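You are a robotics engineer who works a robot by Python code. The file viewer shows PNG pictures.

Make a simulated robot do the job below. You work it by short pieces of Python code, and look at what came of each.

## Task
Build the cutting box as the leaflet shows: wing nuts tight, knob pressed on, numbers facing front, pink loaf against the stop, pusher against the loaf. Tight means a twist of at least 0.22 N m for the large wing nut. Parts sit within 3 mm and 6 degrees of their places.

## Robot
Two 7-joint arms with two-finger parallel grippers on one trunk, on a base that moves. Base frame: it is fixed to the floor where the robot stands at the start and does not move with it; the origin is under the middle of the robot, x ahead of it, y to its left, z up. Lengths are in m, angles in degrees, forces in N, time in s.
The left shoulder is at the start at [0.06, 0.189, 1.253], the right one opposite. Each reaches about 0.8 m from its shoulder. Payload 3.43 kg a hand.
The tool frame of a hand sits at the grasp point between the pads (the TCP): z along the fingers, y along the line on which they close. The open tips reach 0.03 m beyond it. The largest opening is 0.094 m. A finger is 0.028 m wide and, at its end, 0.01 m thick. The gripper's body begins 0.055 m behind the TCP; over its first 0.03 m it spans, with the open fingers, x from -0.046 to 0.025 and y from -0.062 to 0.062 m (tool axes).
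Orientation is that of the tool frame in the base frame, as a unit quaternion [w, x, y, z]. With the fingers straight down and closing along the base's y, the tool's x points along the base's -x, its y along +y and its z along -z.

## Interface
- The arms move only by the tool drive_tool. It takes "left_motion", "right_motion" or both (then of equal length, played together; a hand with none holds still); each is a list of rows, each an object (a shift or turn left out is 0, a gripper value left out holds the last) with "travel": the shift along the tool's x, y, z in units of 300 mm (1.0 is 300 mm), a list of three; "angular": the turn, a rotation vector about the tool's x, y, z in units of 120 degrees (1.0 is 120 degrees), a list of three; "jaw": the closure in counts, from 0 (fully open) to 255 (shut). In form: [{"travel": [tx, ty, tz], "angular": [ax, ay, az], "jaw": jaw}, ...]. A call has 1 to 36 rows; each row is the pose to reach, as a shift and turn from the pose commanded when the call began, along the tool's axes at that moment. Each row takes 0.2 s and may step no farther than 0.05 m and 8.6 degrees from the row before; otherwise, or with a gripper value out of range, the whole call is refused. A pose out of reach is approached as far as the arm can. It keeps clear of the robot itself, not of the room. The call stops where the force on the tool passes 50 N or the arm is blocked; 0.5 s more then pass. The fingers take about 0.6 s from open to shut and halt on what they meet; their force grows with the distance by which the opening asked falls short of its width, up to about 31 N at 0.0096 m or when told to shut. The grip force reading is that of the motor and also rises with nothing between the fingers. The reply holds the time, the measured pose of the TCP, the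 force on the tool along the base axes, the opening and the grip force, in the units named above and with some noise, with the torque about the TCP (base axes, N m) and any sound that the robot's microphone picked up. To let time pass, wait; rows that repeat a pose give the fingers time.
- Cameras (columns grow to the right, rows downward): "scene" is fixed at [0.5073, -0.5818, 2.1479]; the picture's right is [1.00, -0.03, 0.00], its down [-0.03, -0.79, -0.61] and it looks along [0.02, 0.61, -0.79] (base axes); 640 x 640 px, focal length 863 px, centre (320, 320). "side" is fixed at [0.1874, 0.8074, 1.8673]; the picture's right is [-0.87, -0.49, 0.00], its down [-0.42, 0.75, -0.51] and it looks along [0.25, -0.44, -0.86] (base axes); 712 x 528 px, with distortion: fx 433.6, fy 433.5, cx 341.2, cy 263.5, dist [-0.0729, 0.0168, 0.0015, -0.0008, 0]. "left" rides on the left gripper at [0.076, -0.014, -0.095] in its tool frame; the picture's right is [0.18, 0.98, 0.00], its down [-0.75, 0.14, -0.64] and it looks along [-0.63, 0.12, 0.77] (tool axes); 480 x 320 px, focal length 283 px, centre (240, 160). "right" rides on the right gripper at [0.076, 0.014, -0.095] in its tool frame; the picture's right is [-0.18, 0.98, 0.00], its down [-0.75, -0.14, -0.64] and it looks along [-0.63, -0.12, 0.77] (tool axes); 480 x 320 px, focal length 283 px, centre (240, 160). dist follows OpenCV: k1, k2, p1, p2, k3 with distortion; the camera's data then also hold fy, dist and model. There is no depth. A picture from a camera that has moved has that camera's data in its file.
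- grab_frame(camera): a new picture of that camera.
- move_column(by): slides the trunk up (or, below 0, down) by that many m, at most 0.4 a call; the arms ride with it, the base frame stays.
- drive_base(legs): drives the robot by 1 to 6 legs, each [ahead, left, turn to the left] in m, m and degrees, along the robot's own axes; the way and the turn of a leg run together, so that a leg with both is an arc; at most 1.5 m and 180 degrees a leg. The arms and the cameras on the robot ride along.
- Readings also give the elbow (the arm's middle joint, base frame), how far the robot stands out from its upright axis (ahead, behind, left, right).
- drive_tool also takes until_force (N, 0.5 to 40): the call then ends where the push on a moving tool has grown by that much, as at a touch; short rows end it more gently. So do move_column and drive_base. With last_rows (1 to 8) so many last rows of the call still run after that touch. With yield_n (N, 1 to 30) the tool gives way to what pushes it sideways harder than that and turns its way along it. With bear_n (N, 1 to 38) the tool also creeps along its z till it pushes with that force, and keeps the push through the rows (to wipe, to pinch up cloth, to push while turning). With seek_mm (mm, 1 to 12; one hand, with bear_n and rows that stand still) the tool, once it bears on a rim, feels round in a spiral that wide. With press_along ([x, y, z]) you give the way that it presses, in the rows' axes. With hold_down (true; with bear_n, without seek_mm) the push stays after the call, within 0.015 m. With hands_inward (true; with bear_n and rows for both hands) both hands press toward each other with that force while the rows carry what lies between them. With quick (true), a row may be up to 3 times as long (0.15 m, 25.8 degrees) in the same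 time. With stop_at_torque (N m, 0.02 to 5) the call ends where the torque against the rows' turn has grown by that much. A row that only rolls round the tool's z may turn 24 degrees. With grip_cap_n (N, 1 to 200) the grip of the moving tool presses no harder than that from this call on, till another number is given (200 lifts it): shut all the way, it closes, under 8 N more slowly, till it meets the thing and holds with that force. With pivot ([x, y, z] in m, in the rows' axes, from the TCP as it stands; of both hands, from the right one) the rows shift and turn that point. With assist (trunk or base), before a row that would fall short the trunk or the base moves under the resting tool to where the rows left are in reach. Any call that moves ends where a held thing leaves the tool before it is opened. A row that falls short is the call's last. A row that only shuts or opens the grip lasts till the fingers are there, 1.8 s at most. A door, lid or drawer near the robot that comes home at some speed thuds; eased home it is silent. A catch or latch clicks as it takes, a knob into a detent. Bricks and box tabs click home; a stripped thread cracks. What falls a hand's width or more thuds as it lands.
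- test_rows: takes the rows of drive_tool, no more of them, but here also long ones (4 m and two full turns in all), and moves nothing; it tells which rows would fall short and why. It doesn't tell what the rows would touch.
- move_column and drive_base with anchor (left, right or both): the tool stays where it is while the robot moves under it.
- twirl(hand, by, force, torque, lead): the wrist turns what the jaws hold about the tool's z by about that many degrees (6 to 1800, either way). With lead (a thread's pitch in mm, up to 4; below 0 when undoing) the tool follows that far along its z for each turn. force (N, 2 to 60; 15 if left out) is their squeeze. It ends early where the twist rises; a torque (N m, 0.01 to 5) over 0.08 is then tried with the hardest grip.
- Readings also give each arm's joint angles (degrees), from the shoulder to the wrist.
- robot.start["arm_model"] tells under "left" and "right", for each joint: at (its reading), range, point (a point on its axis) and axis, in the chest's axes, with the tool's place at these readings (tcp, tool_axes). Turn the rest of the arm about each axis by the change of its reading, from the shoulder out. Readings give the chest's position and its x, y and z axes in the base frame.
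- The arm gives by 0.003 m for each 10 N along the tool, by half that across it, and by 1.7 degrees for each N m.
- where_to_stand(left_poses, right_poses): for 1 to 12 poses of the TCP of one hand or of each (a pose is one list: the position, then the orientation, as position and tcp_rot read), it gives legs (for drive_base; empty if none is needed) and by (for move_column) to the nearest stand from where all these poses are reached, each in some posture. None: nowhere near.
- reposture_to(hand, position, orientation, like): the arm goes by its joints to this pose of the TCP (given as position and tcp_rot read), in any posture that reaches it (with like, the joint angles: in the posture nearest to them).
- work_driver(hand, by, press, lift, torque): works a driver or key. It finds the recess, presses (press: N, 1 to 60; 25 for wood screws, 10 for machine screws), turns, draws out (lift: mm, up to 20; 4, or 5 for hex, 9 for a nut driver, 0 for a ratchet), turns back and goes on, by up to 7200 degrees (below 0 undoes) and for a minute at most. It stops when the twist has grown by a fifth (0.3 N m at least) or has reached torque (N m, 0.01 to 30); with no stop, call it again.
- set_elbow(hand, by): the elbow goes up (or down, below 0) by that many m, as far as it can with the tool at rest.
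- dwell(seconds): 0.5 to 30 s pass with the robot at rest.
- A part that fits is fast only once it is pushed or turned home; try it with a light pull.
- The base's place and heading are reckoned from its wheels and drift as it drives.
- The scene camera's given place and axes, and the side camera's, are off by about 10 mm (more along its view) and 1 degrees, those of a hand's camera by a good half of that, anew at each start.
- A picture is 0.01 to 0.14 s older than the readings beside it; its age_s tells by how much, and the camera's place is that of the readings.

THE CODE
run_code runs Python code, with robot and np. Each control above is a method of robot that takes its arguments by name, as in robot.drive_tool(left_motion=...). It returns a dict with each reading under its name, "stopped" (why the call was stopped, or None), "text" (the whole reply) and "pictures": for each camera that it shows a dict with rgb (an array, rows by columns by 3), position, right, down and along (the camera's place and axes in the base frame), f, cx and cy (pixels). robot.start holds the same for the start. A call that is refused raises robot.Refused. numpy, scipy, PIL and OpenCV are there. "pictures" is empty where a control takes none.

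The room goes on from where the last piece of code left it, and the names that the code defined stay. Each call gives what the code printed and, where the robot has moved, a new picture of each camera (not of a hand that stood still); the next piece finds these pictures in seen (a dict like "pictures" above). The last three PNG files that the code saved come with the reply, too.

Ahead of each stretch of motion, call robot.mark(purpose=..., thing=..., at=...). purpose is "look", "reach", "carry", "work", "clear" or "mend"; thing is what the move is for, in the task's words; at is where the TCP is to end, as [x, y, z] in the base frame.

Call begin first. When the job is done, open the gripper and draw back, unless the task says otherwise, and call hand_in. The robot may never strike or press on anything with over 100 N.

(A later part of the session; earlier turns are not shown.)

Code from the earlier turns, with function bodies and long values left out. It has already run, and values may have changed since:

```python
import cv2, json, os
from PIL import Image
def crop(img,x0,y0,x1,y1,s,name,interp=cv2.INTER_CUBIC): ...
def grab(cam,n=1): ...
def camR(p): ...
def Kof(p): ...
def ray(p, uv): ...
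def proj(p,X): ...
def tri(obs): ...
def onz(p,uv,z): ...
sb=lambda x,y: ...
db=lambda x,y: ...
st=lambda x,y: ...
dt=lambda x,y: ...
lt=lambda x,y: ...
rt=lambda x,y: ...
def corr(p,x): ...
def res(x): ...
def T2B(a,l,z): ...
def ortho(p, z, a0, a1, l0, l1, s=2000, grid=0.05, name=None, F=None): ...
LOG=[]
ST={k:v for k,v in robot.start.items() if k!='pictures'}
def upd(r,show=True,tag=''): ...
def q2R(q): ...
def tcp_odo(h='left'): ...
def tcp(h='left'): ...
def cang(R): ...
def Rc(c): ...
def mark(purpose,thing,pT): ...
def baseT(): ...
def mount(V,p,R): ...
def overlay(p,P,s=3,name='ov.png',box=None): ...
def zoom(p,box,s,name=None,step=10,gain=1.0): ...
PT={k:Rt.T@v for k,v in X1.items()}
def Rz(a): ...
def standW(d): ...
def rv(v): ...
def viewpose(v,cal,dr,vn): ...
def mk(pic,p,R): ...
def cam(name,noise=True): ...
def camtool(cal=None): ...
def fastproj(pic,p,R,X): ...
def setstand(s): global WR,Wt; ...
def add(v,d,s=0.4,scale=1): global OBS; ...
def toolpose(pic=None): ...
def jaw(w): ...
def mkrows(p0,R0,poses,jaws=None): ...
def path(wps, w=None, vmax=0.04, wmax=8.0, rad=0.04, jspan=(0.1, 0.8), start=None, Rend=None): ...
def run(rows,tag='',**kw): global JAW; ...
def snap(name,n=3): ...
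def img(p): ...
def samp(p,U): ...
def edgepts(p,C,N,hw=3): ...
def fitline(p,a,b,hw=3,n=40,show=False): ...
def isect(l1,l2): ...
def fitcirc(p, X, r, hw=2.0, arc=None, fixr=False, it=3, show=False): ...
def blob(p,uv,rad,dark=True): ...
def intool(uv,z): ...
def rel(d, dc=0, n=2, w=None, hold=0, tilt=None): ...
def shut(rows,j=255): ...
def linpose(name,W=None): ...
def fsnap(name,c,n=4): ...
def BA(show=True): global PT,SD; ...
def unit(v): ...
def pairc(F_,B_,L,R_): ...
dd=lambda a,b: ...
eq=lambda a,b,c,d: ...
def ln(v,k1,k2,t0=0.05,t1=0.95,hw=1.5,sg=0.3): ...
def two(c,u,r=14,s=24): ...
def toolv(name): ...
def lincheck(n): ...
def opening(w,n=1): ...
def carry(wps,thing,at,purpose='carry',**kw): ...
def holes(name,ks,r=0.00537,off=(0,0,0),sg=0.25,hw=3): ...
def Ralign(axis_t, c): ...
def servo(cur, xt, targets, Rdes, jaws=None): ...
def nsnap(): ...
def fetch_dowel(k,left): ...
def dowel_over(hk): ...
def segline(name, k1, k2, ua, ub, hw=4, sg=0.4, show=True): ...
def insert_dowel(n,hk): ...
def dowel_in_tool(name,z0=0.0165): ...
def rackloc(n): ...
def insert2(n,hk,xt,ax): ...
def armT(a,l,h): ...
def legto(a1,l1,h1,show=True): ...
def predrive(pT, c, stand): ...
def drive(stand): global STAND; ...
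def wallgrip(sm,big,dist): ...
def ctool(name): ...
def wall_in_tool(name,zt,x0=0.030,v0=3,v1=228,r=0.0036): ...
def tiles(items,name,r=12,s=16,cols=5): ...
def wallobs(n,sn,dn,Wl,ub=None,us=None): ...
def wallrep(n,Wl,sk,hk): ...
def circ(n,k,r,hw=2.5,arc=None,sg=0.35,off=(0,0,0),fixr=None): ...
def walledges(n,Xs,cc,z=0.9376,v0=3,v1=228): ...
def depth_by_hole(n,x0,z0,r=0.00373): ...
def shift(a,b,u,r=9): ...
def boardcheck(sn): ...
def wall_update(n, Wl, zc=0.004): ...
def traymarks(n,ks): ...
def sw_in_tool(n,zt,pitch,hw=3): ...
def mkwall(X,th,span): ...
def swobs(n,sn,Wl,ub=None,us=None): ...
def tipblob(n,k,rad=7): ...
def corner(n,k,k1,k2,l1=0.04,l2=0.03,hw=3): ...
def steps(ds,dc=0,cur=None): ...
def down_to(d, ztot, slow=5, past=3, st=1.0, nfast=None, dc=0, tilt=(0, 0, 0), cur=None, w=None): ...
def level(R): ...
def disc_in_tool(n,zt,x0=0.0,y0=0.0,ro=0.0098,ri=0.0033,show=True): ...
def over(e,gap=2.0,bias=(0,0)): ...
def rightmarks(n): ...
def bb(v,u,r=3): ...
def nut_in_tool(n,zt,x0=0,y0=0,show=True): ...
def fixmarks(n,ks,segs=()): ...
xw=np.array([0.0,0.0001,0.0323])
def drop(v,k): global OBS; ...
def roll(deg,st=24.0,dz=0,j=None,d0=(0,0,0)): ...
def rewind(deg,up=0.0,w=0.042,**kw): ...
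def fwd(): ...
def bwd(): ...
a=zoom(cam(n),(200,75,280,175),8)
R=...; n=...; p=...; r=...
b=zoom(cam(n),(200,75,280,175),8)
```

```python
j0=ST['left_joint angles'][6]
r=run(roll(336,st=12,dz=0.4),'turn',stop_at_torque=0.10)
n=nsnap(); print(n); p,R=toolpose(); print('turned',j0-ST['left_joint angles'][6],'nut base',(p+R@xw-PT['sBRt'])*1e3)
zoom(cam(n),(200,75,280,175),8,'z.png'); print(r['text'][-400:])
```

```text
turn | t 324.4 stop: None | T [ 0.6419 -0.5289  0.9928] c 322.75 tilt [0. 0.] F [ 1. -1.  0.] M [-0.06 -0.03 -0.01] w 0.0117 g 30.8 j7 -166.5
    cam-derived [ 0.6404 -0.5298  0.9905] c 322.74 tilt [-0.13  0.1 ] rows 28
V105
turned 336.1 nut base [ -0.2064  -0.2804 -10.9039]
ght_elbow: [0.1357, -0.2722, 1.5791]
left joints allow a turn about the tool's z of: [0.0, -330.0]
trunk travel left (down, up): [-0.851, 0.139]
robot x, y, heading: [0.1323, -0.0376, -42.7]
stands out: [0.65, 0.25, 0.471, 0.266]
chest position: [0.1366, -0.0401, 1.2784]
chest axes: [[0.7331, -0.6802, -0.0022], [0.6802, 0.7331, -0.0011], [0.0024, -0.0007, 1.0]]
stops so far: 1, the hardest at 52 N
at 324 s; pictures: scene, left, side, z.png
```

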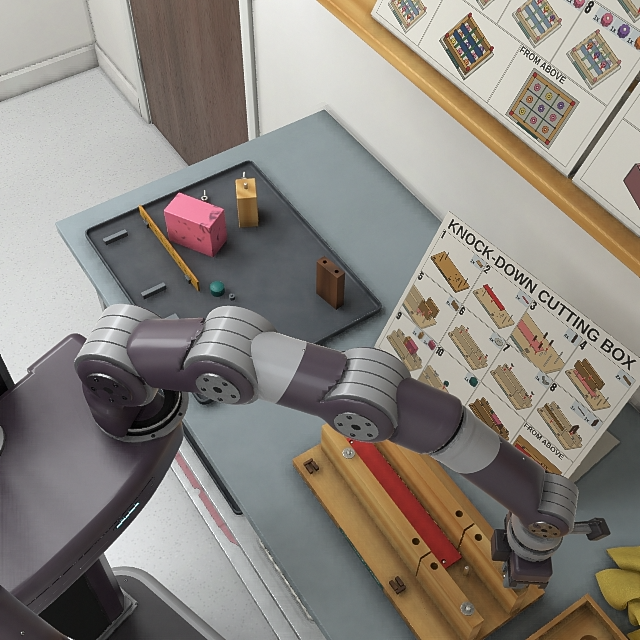

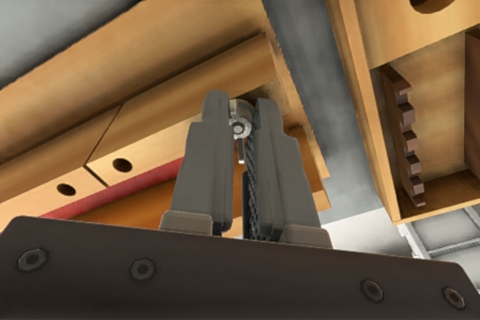

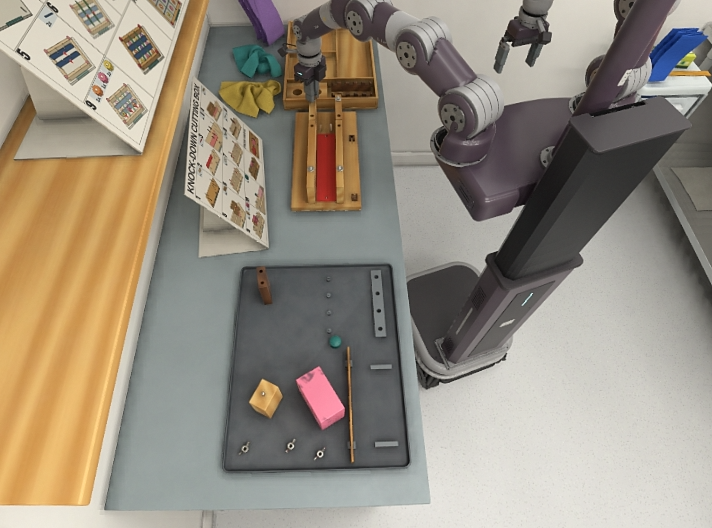

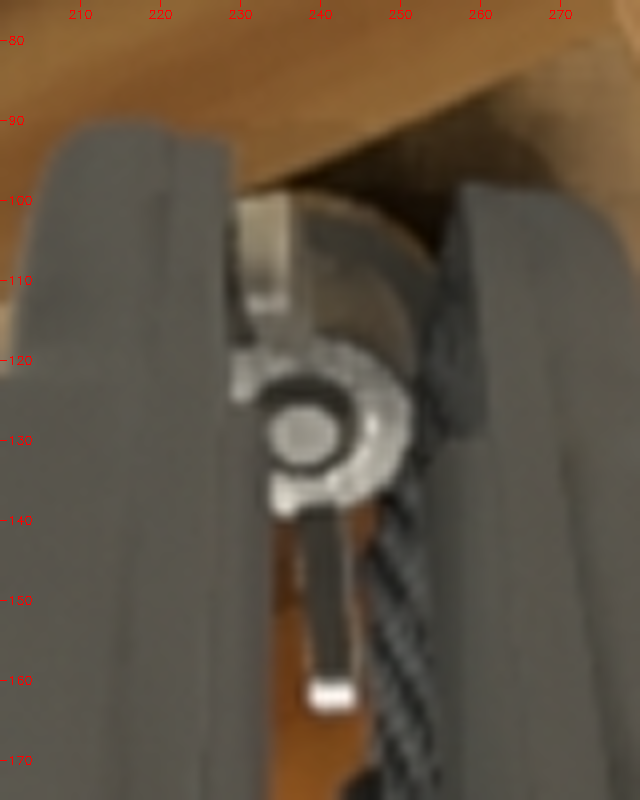

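```python
r=rewind(335,up=0.5); n=nsnap(); a=zoom(cam(n),(200,75,280,175),8)
j0=ST['left_joint angles'][6]
r=run(roll(324,st=9,dz=0.3),'turn',stop_at_torque=0.10)
n=nsnap(); print(n); p,R=toolpose(); print('turned',j0-ST['left_joint angles'][6],'nut base',(p+R@xw-PT['sBRt'])*1e3)
b=zoom(cam(n),(200,75,280,175),8); Image.fromarray(np.hstack([a,b])).save('z.png'); print(r['text'][-300:])
```

```text
rewind | t 328.8 stop: None | T [ 0.6421 -0.529   0.9937] c 297.78 tilt [-0.4   0.09] F [0.  0.4 0.9] M [0.   0.   0.01] w 0.0117 g 30.9 j7 168.2
    cam-derived [ 0.6414 -0.5309  0.9933] c 297.88 tilt [-0.46  0.07] rows 16
turn | t 330.2 stop: stopped in row 4 (left hand): the torque grew by the amount asked; the commanded pose is now the measured one | T [ 0.6418 -0.5289  0.9937] c 270.66 tilt [-0.26 -0.02] F [ 1.9 -1.1 -0.4] M [-0.   -0.02 -0.08] w 0.0117 g 31.1 j7 141.4
    ['stopped in row 4 (left hand): the torque grew by the amount asked; the commanded pose is now the measured one']
    cam-derived [ 0.6402 -0.5304  0.9922] c 270.82 tilt [-0.29  0.01] rows 36
V107
turned 26.799999999999983 nut base [-0.4994 -0.8391 -9.2274]
0.25, 0.443, 0.266]
chest position: [0.1358, -0.0392, 1.2795]
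chest axes: [[0.7331, -0.6802, -0.0022], [0.6802, 0.7331, -0.0011], [0.0023, -0.0007, 1.0]]
stops so far: 1, the hardest at 52 N
stopped in row 4 (left hand): the torque grew by the amount asked; the commanded pose is now the measured one
at 330 s; pictures: scene, left, side, z.png
```

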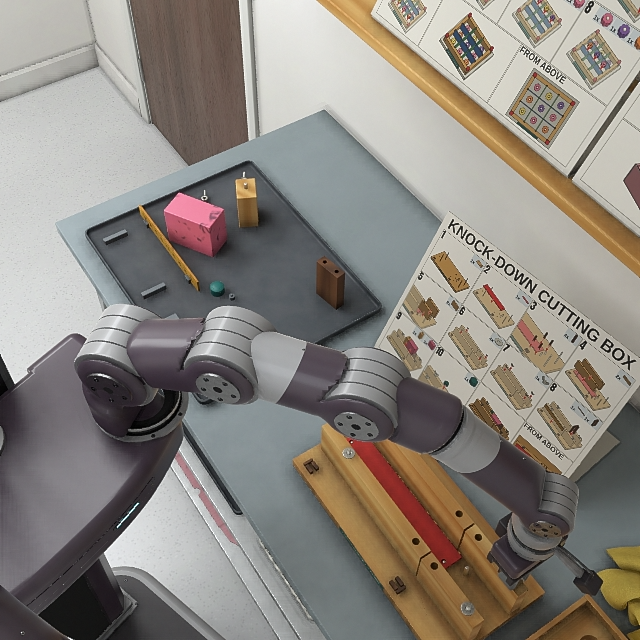

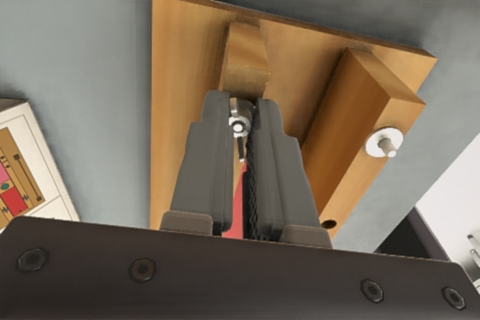

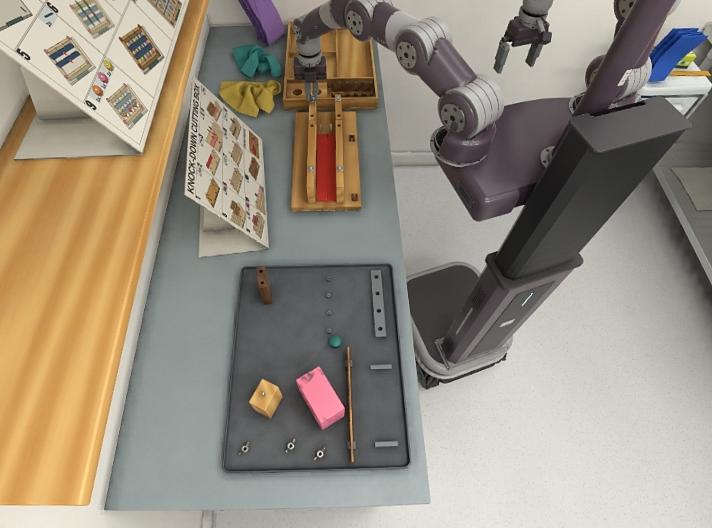

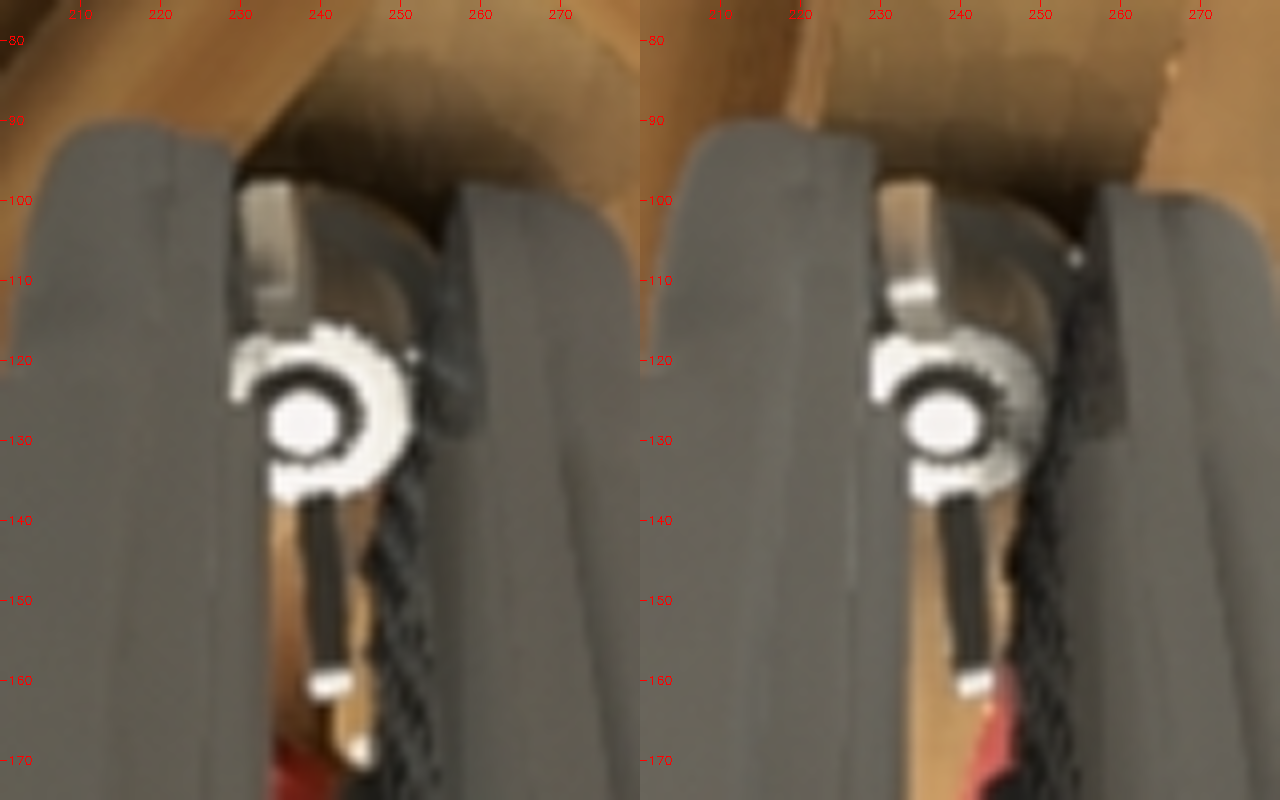

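```python
j0=ST['left_joint angles'][6]
r=run(roll(8,st=2)+[roll(8,st=2)[-1]]*2,'tighten',stop_at_torque=0.38)
print('turned',j0-ST['left_joint angles'][6]); print(r['text'][:400]); print(r['text'][-300:])
n=nsnap(); zoom(cam(n),(200,75,280,175),8,'z.png')
```

```text
tighten | t 331.4 stop: None | T [ 0.6418 -0.5289  0.9937] c 263.09 tilt [-0.15  0.05] F [ 2.  -2.4 -0.8] M [ 0.03 -0.02  0.13] w 0.0117 g 31.3 j7 133.7
    cam-derived [ 0.6406 -0.5305  0.9934] c 263.05 tilt [-0.21 -0.01] rows 6
turned 7.700000000000017
clock: 331.4
left_position: [0.8165, -0.1419, 0.9937]
left_tcp_rot: [0.001, 0.831, -0.556, -0.001]
left_wrist_force: [2.9, -1.1, -0.8]
left_mean force: [1.4, -0.03, -0.01]
left_ft_torque: [0.04, 0.0, 0.13]
left_grip_width: 0.0117
left_finger_force: 31.3
left_joint angles: [21.5, 66.9, 13.2, 46.5, 0.2, 53.4, 133.7]
left_elbow: [0.5918, -0.0525, 1.3327]
right_position: [0.2834, -0.3553, 1.1587]
righ
unk travel left (down, up): [-0.851, 0.139]
robot x, y, heading: [0.1323, -0.0376, -42.7]
stands out: [0.672, 0.25, 0.444, 0.266]
chest position: [0.1358, -0.0392, 1.2795]
chest axes: [[0.7331, -0.6802, -0.0022], [0.6802, 0.7331, -0.0011], [0.0023, -0.0007, 1.0]]
stops so far: 1, the hardest at 52 N
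at 331 s; pictures: scene, left, side, z.png
```

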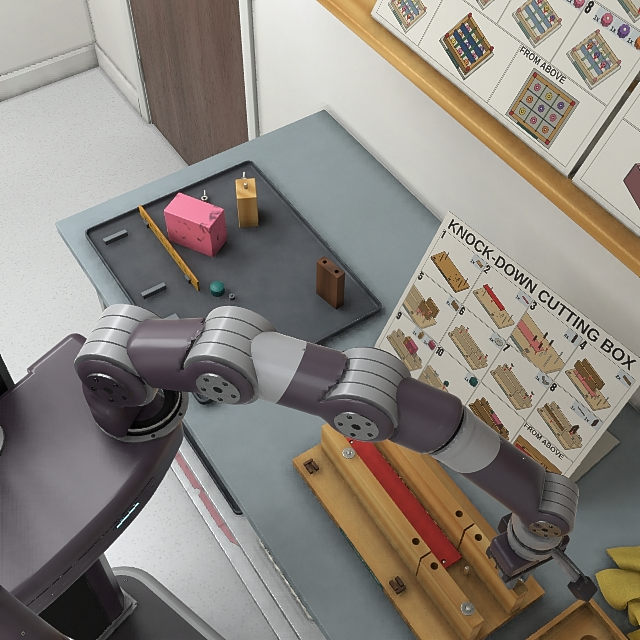

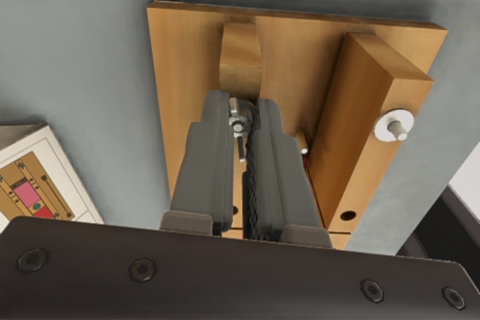

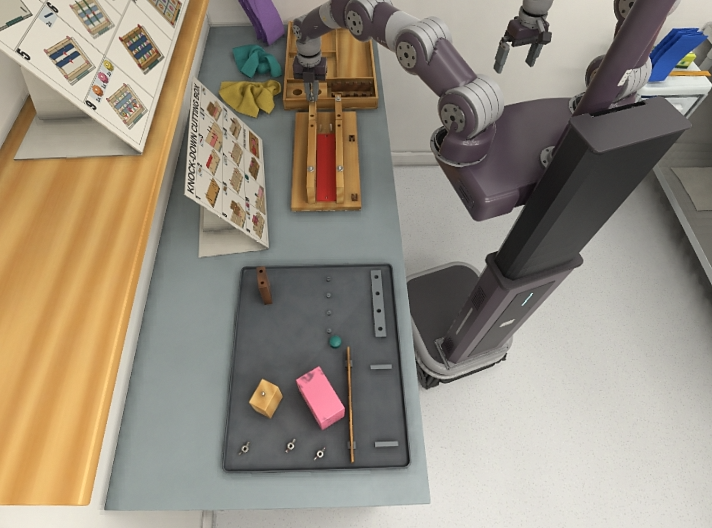

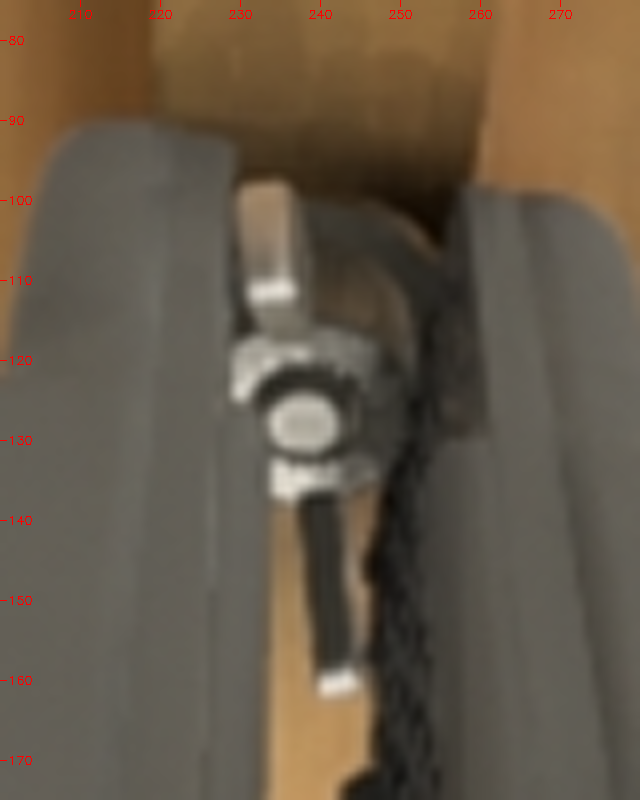

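```python
j0=ST['left_joint angles'][6]
r=run(roll(18,st=3),'tighten',stop_at_torque=0.22)
print('turned',j0-ST['left_joint angles'][6])
n=nsnap(); zoom(cam(n),(200,75,280,175),8,'z.png')
```

```text
tighten | t 333.9 stop: None | T [ 0.6418 -0.5289  0.9937] c 245.44 tilt [-0.29  0.15] F [-0.9  1.5 -0.1] M [ 0.07 -0.06  0.29] w 0.0117 g 30.5 j7 116.1
    cam-derived [ 0.6417 -0.5308  0.9923] c 245.51 tilt [-0.31  0.21] rows 6
turned 17.599999999999994
at 334 s; pictures: scene, left, side, z.png
```

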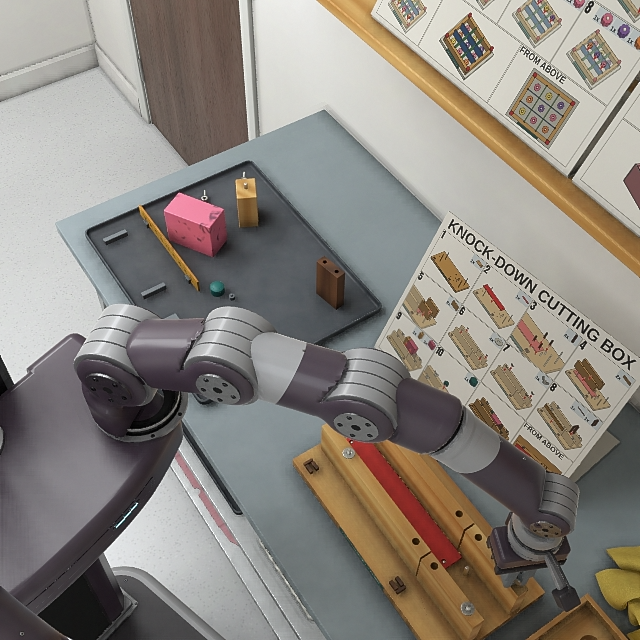

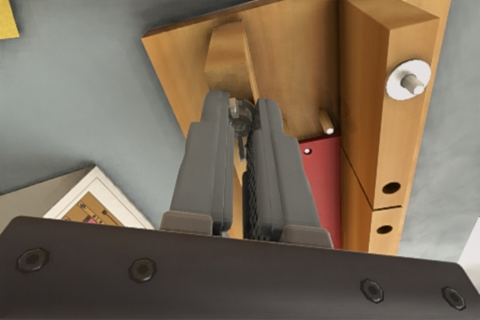

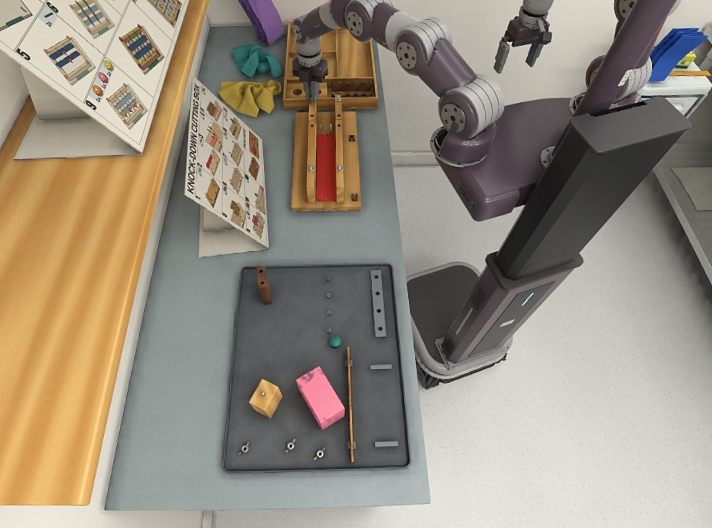

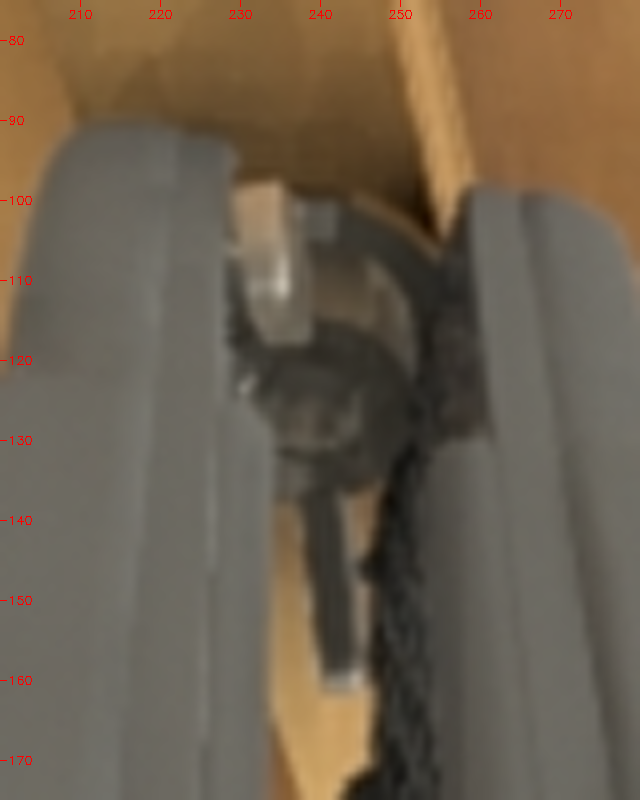

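```python
r=run(roll(5,st=2.5),'tighten',stop_at_torque=0.15)
n=nsnap()
```

```text
tighten | t 334.5 stop: None | T [ 0.6418 -0.5289  0.9937] c 240.58 tilt [-0.25  0.05] F [ 0.8 -1.2  0.8] M [-0.07 -0.09  0.26] w 0.0118 g 31.0 j7 111.4
    cam-derived [ 0.641  -0.5306  0.9925] c 240.58 tilt [-0.28  0.19] rows 2
at 335 s; pictures: scene, left, side
```

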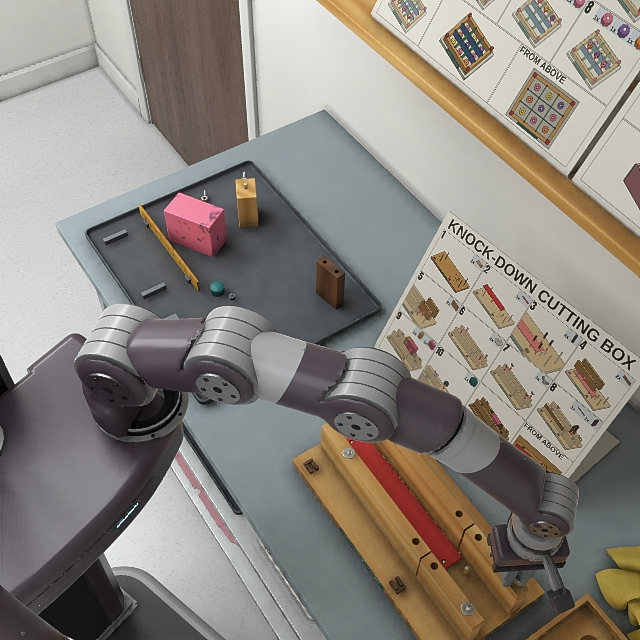

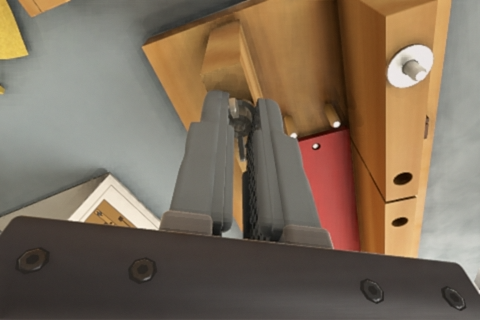

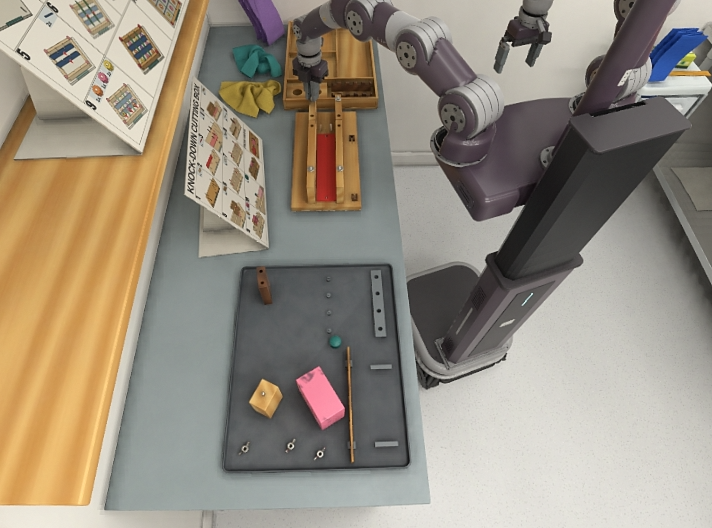

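```python
g=robot.grab_frame(camera='left'); print([k for k in g if k!='pictures'])
def torq(k=6):
    o=[]
    for i in range(k):
        g=robot.grab_frame(camera='left')
        if 'left_ft_torque' in g: o.append(g['left_ft_torque'][2])
    return o
print(torq())
fsnap('S109','scene'); boardcheck('S109')
```

```text
['stopped', 'text', 'taken']
[]
board shift px [array([0.18, 0.07, 0.96]), array([0.27, 0.  , 0.95]), array([0.12, 0.09, 0.9 ]), array([0.1 , 0.04, 0.93])]
at 335 s; pictures: none, as the robot has not moved
```

```python
r=run(roll(9,st=3),'tighten',stop_at_torque=0.2)
n=nsnap(); zoom(cam(n),(200,75,280,175),8,'z.png'); print(r['text'][-200:])
```

```text
tighten | t 335.9 stop: stopped in row 3 (left hand): the torque grew by the amount asked; the commanded pose is now the measured one | T [ 0.6418 -0.5289  0.9936] c 233.28 tilt [-0.02  0.11] F [ 2.2 -0.7  1. ] M [-0.09 -0.01  0.06] w 0.0117 g 31.0 j7 104.0
    ['stopped in row 3 (left hand): the torque grew by the amount asked; the commanded pose is now the measured one']
    cam-derived [ 0.6403 -0.5296  0.9942] c 233.24 tilt [-0.25  0.13] rows 3
9], [0.6802, 0.733, -0.0009], [0.0021, -0.0006, 1.0]]
stops so far: 1, the hardest at 52 N
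stopped in row 3 (left hand): the torque grew by the amount asked; the commanded pose is now the measured one
at 336 s; pictures: scene, left, side, z.png
```

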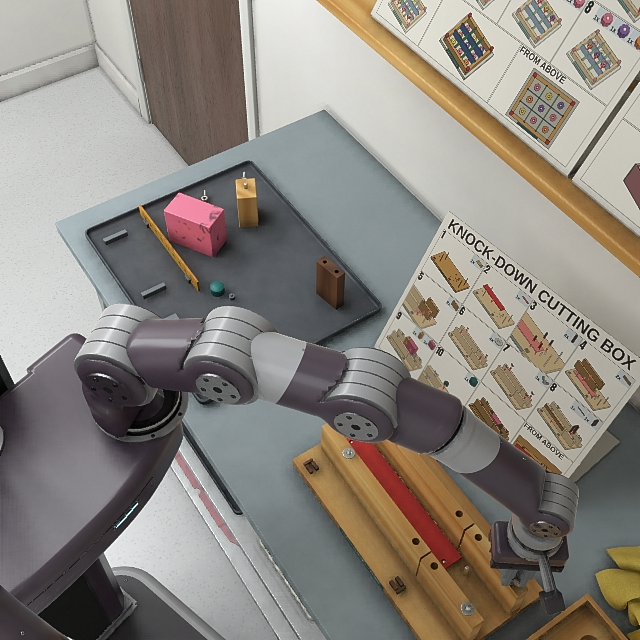

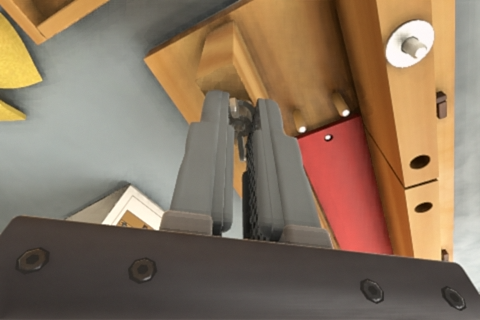

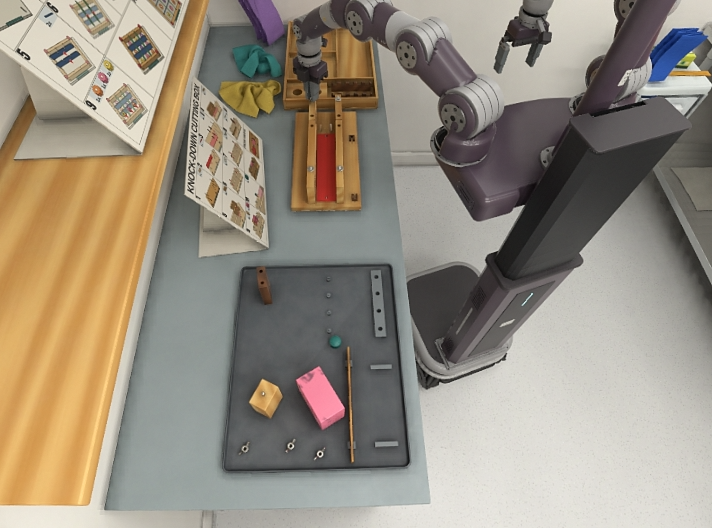

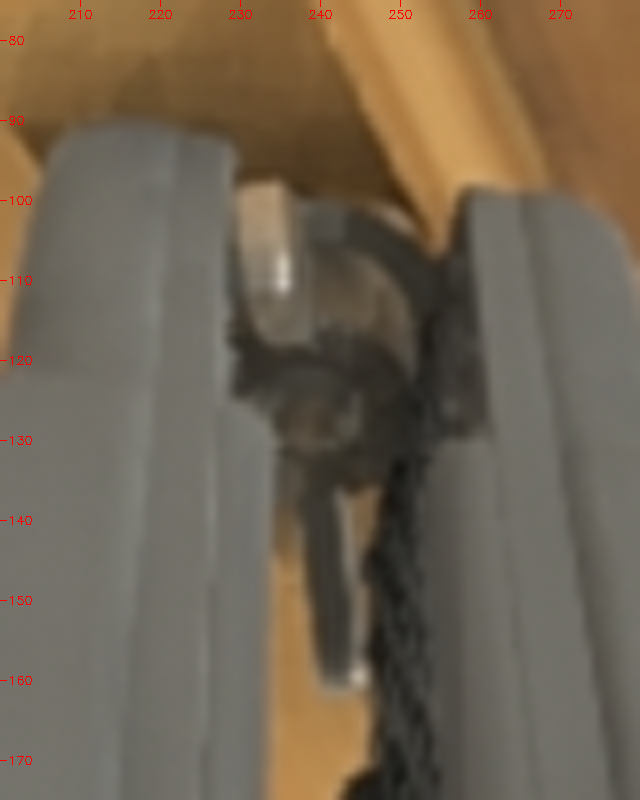

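```python
print([(t,l[k]) for t,l in LOG for k in l if 'sound' in k or 'hear' in k])
p,R=toolpose(); mark('clear','wing nut',np.array([p[0],p[1],1.035]))
run(opening(0.028),'open'); n=nsnap(); zoom(cam(n),(190,75,290,175),8,'z.png')
D=cam('D91'); WD={}
for k,(u1,u2) in {'nut4':((248.5,442.4),(239.8,453.7)),'nut2':((294.4,440.0),(286.6,451.2)),'nut3':((324.4,448.2),(315.0,458.7))}.items():
    A,B=onz(D,u1,0.880),onz(D,u2,0.880); WD[k]=np.degrees(np.arctan2(*(A-B)[1::-1]))%360; print(k,(A+B)/2,PT[k],WD[k],np.linalg.norm(A-B))
print(np.round(baseT(),4))
ortho(D,0.948,0.5,0.85,0.25,0.56,s=3000,grid=0.05,name='o.png')
```

```text
[]
open | t 336.5 stop: None | T [ 0.6415 -0.5289  0.994 ] c 233.28 tilt [-0.16  0.2 ] F [-0.1 -0.6  0.5] M [-0.   -0.02 -0.01] w 0.028 g 0.1 j7 104.0
    cam-derived [ 0.64   -0.5296  0.9944] c 233.24 tilt [-0.31  0.18] rows 1
nut4 [0.7778 0.4774 0.88  ] [0.7791 0.4774 0.872 ] 233.4650270278047 0.028220729175938965
nut2 [0.6789 0.4737 0.88  ] [0.6791 0.4748 0.8722] 234.65660536105895 0.027528716461769326
nut3 [0.6165 0.4905 0.88  ] [0.6168 0.49   0.8722] 226.0491350779213 0.028606705982813684
[  0.0965  -0.1028 -72.0392]
at 337 s; pictures: scene, left, side, z.png, o.png
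```

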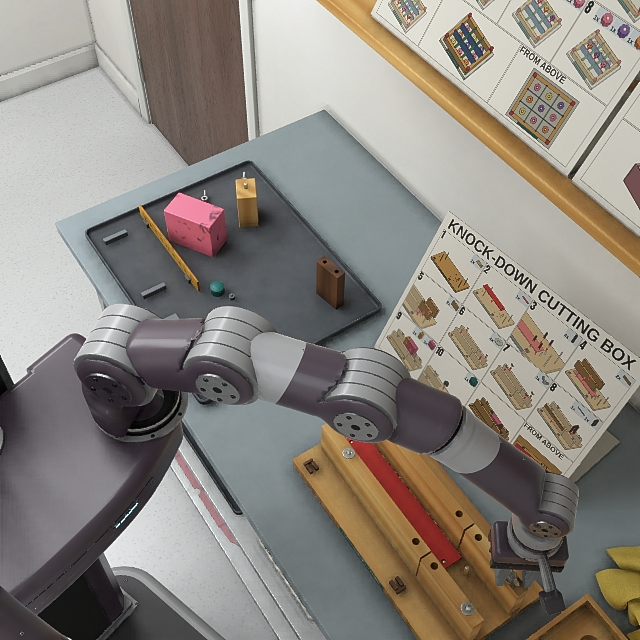

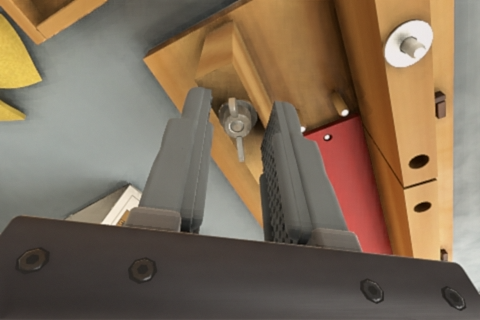

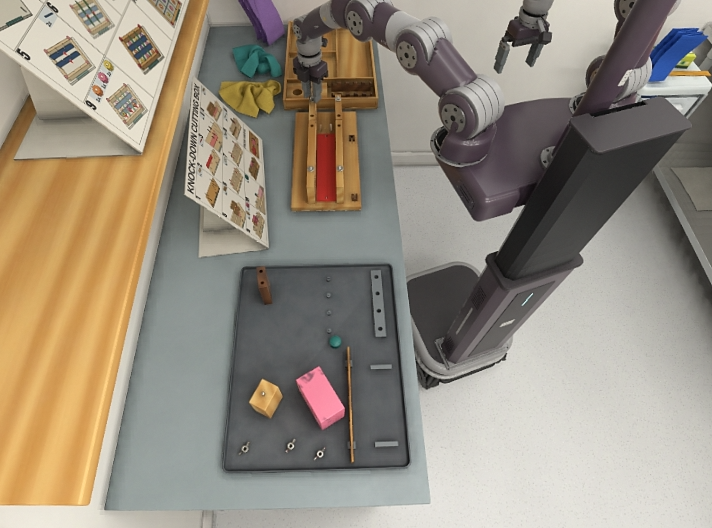

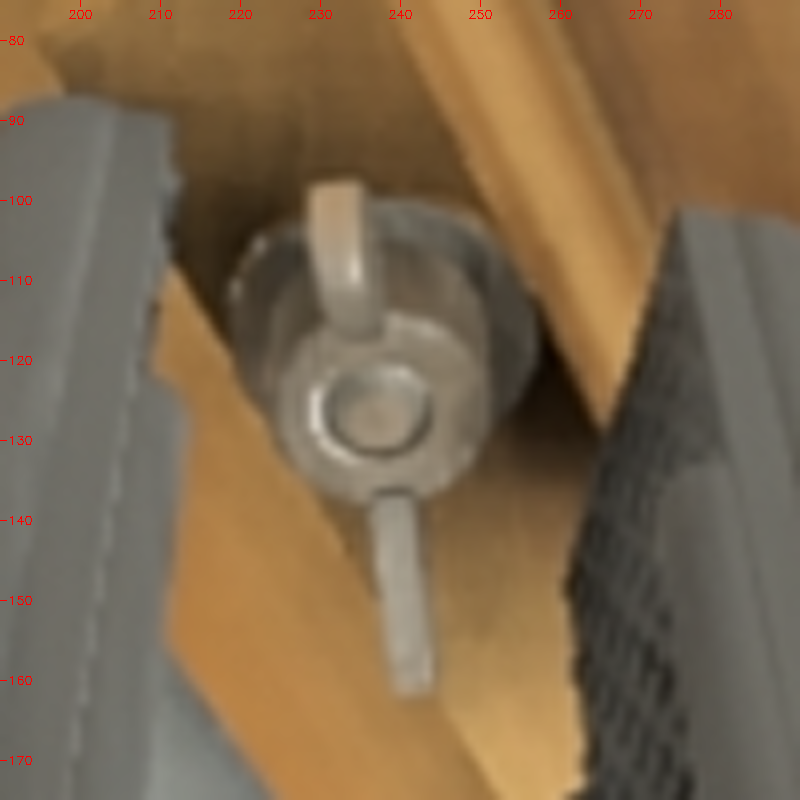

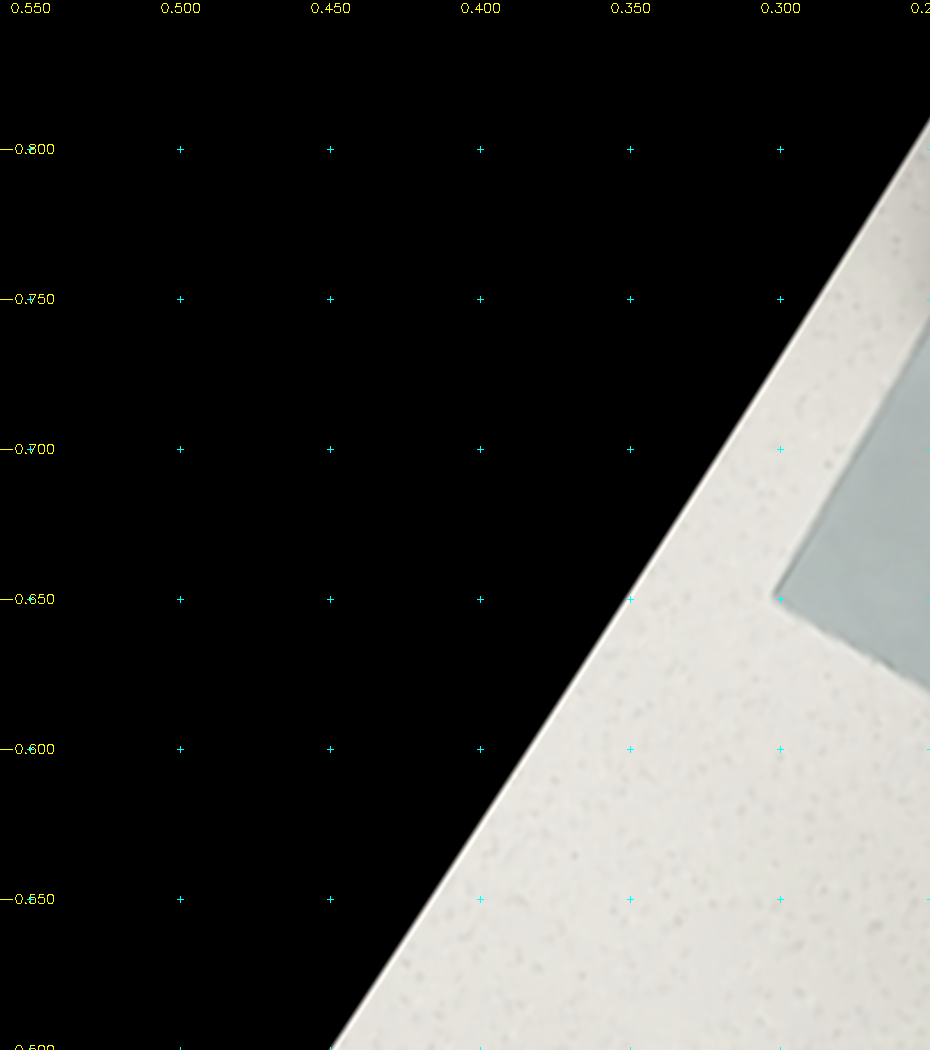

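```python
PT['nut4']=np.array([0.7785,0.4774,0.8722])
standC=np.array([0.096,0.234,-72.0]); k=PT['nut4']
q=predrive((k[0]-0.004,k[1]-0.003,1.03),233.5,standC); print(q)
p,R=toolpose()
r=carry([(p[0],p[1]+0.002,1.04,None),(0.67,0.0,1.04,233.5),q],'wing nut',np.array([k[0],k[1],0.895]),purpose='reach',rad=0.05)
drive(standC)
fsnap('S112','scene'); fsnap('D112','side'); n=nsnap(); print(n,toolpose())
Image.fromarray(cv2.resize(cam(n)['rgb'],None,fx=3,fy=3,interpolation=cv2.INTER_CUBIC)).save('v.png')
print({k:proj(cam(n),PT[k])[0].round(1) for k in ['nut4','nut2','nut3','pushpin']})
```

```text
(np.float64(0.7751711190156693), np.float64(0.1371600288830731), 1.03, np.float64(233.4607732796929))
reach wing nut | t 341.8 stop: None | T [0.7742 0.1378 1.0293] c 233.53 tilt [ 0.02 -0.11] F [-1.5  0.5 -0.2] M [ 0.01 -0.    0.03] w 0.028 g 0.1 j7 26.8
    cam-derived [0.774  0.1372 1.0279] c 233.80 tilt [ 0.1  -0.09] rows 21
drive | t 344.5 stop: None | T [0.7795 0.4769 1.0281] c 233.53 tilt [ 0.16 -0.2 ] F [ 0.5  0.2 -0.2] M [ 0.02 -0.02  0.  ] w 0.028 g 0.1 j7 26.7
base [  0.1011   0.2329 -71.9392]
V113 (array([0.7785, 0.4758, 1.0267]), array([[-0.5932, -0.8051,  0.0009],
       [-0.8051,  0.5932, -0.0025],
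       [ 0.0015, -0.0022, -1.    ]]))
{'nut4': array([239. ,  42.5]), 'nut2': array([359.7, -21.1]), 'nut3': array([453.6, -42.8]), 'pushpin': array([ 241.2, -199. ])}
at 344 s; pictures: scene, right, left, side, v.png
```

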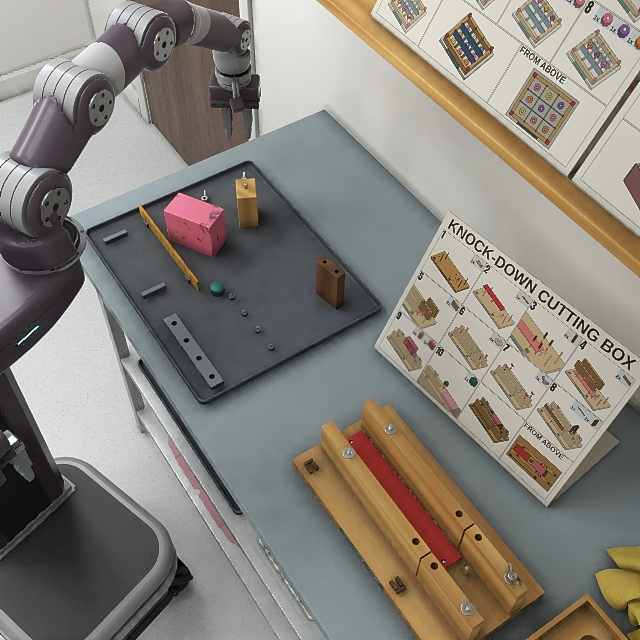

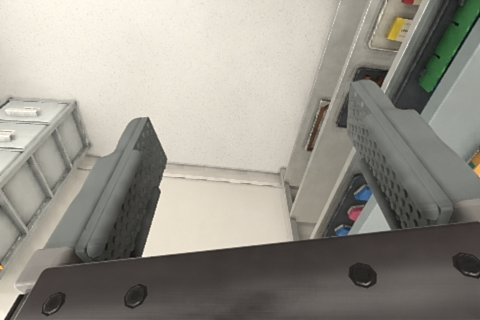

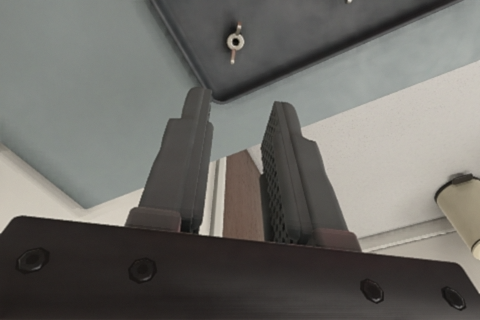

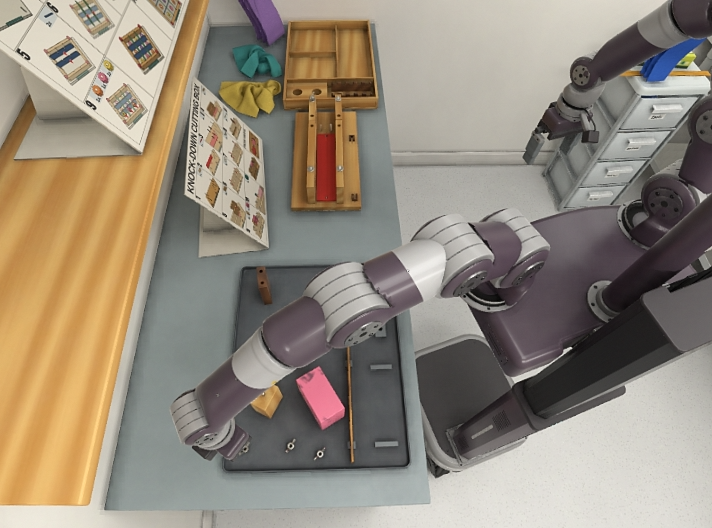

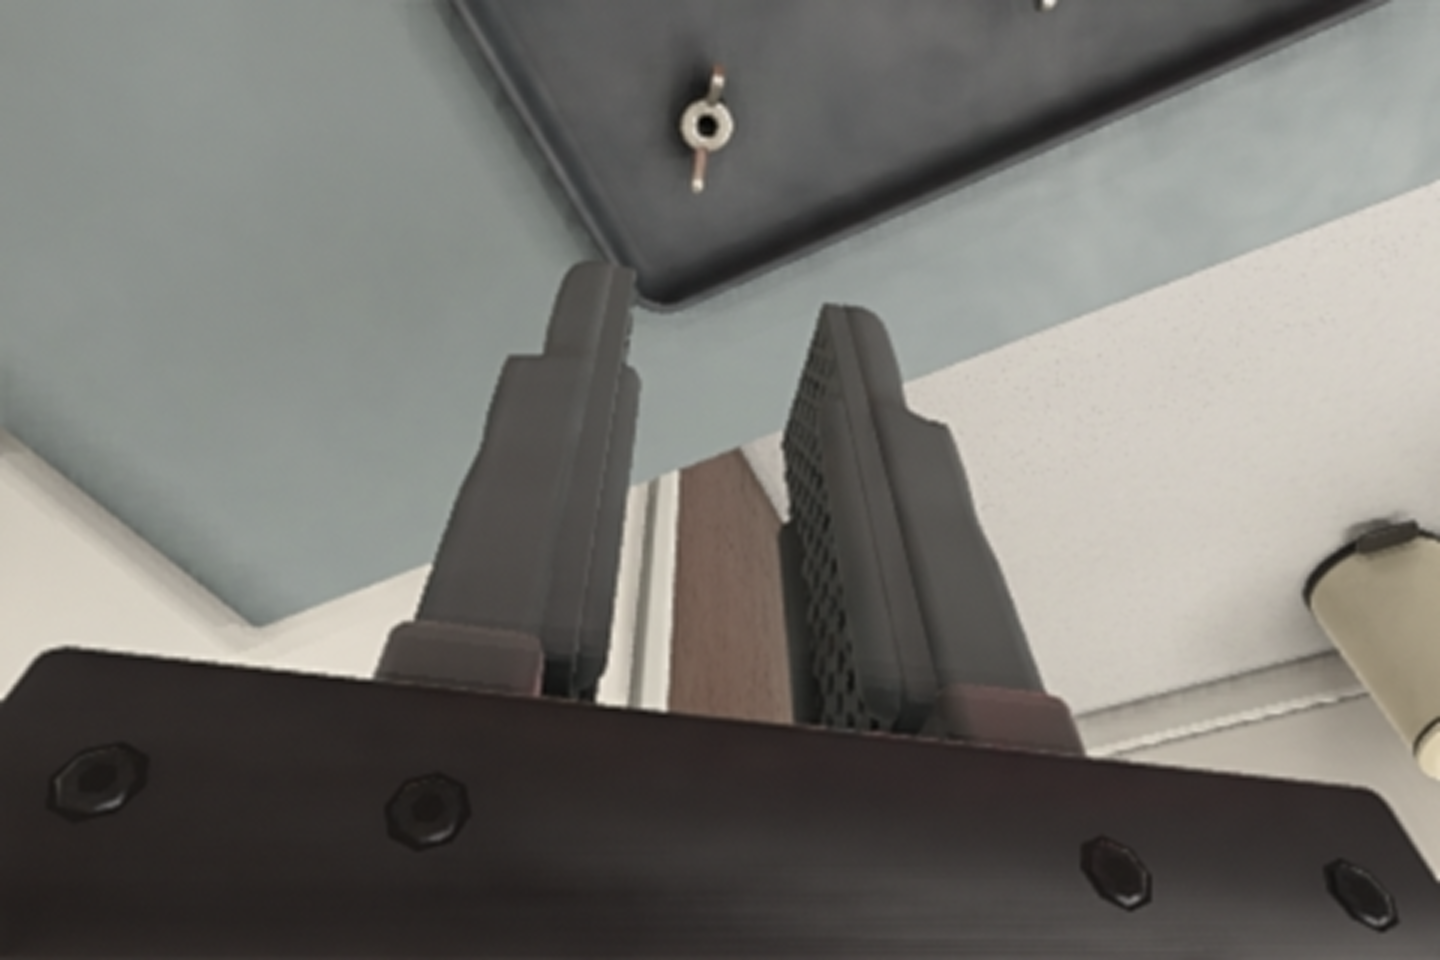

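```python
c=cam(n); p,R=toolv(n); u,X,rr=fitcirc(c,onz(c,(235.7,41.7),0.8722),0.00685,hw=2,show=True); add(n,{'nut4':u},0.4); add('D91',{'nut4':(244.9,448.9)},0.5)
def wingdir(c,u1,u2,z=0.881):
    A,B=onz(c,blob(c,u1,2.5,dark=False),z),onz(c,blob(c,u2,2.5,dark=False),z); return np.degrees(np.arctan2(*(A-B)[1::-1]))%360
wd=wingdir(c,(239.2,26.5),(232.3,61.5)); print(wd,cang(R),X-p)
p0,R0=toolpose()
r=carry([(p0[0]+X[0]-p[0],p0[1]+X[1]-p[1],0.918,wd)],'wing nut',np.array([X[0],X[1],0.895]),purpose='reach',vmax=0.03)
n=nsnap(); print(n); p,R=toolpose(); X,_,_=nut_in_tool(n,p[2]-0.8722); print(toolpose()[0],tcp()[0])
zoom(cam(n),(200,65,280,145),12,'z.png')
```

```text
circ [0.7808 0.4758 0.8722] d 13.86 mm mad 0.09 mm
232.70182184889214 233.6172881749667 [ 0.0024  0.     -0.1545]
reach wing nut | t 346.0 stop: None | T [0.7808 0.4754 0.9198] c 232.55 tilt [-0.05  0.22] F [-0.7  0.6  0.3] M [ 0.02 -0.   -0.01] w 0.028 g 0.0 j7 26.3
    cam-derived [0.7801 0.474  0.9179] c 232.62 tilt [-0.    0.23] rows 6
V114
circ [-0.0014  0.0005  0.0457] d 6.21 mm mad 0.05 mm
circ [-0.0014  0.0004  0.0457] d 13.66 mm mad 0.06 mm
[0.7801 0.474  0.9179] [0.7808 0.4754 0.9198]
at 346 s; pictures: scene, left, side, z.png
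```

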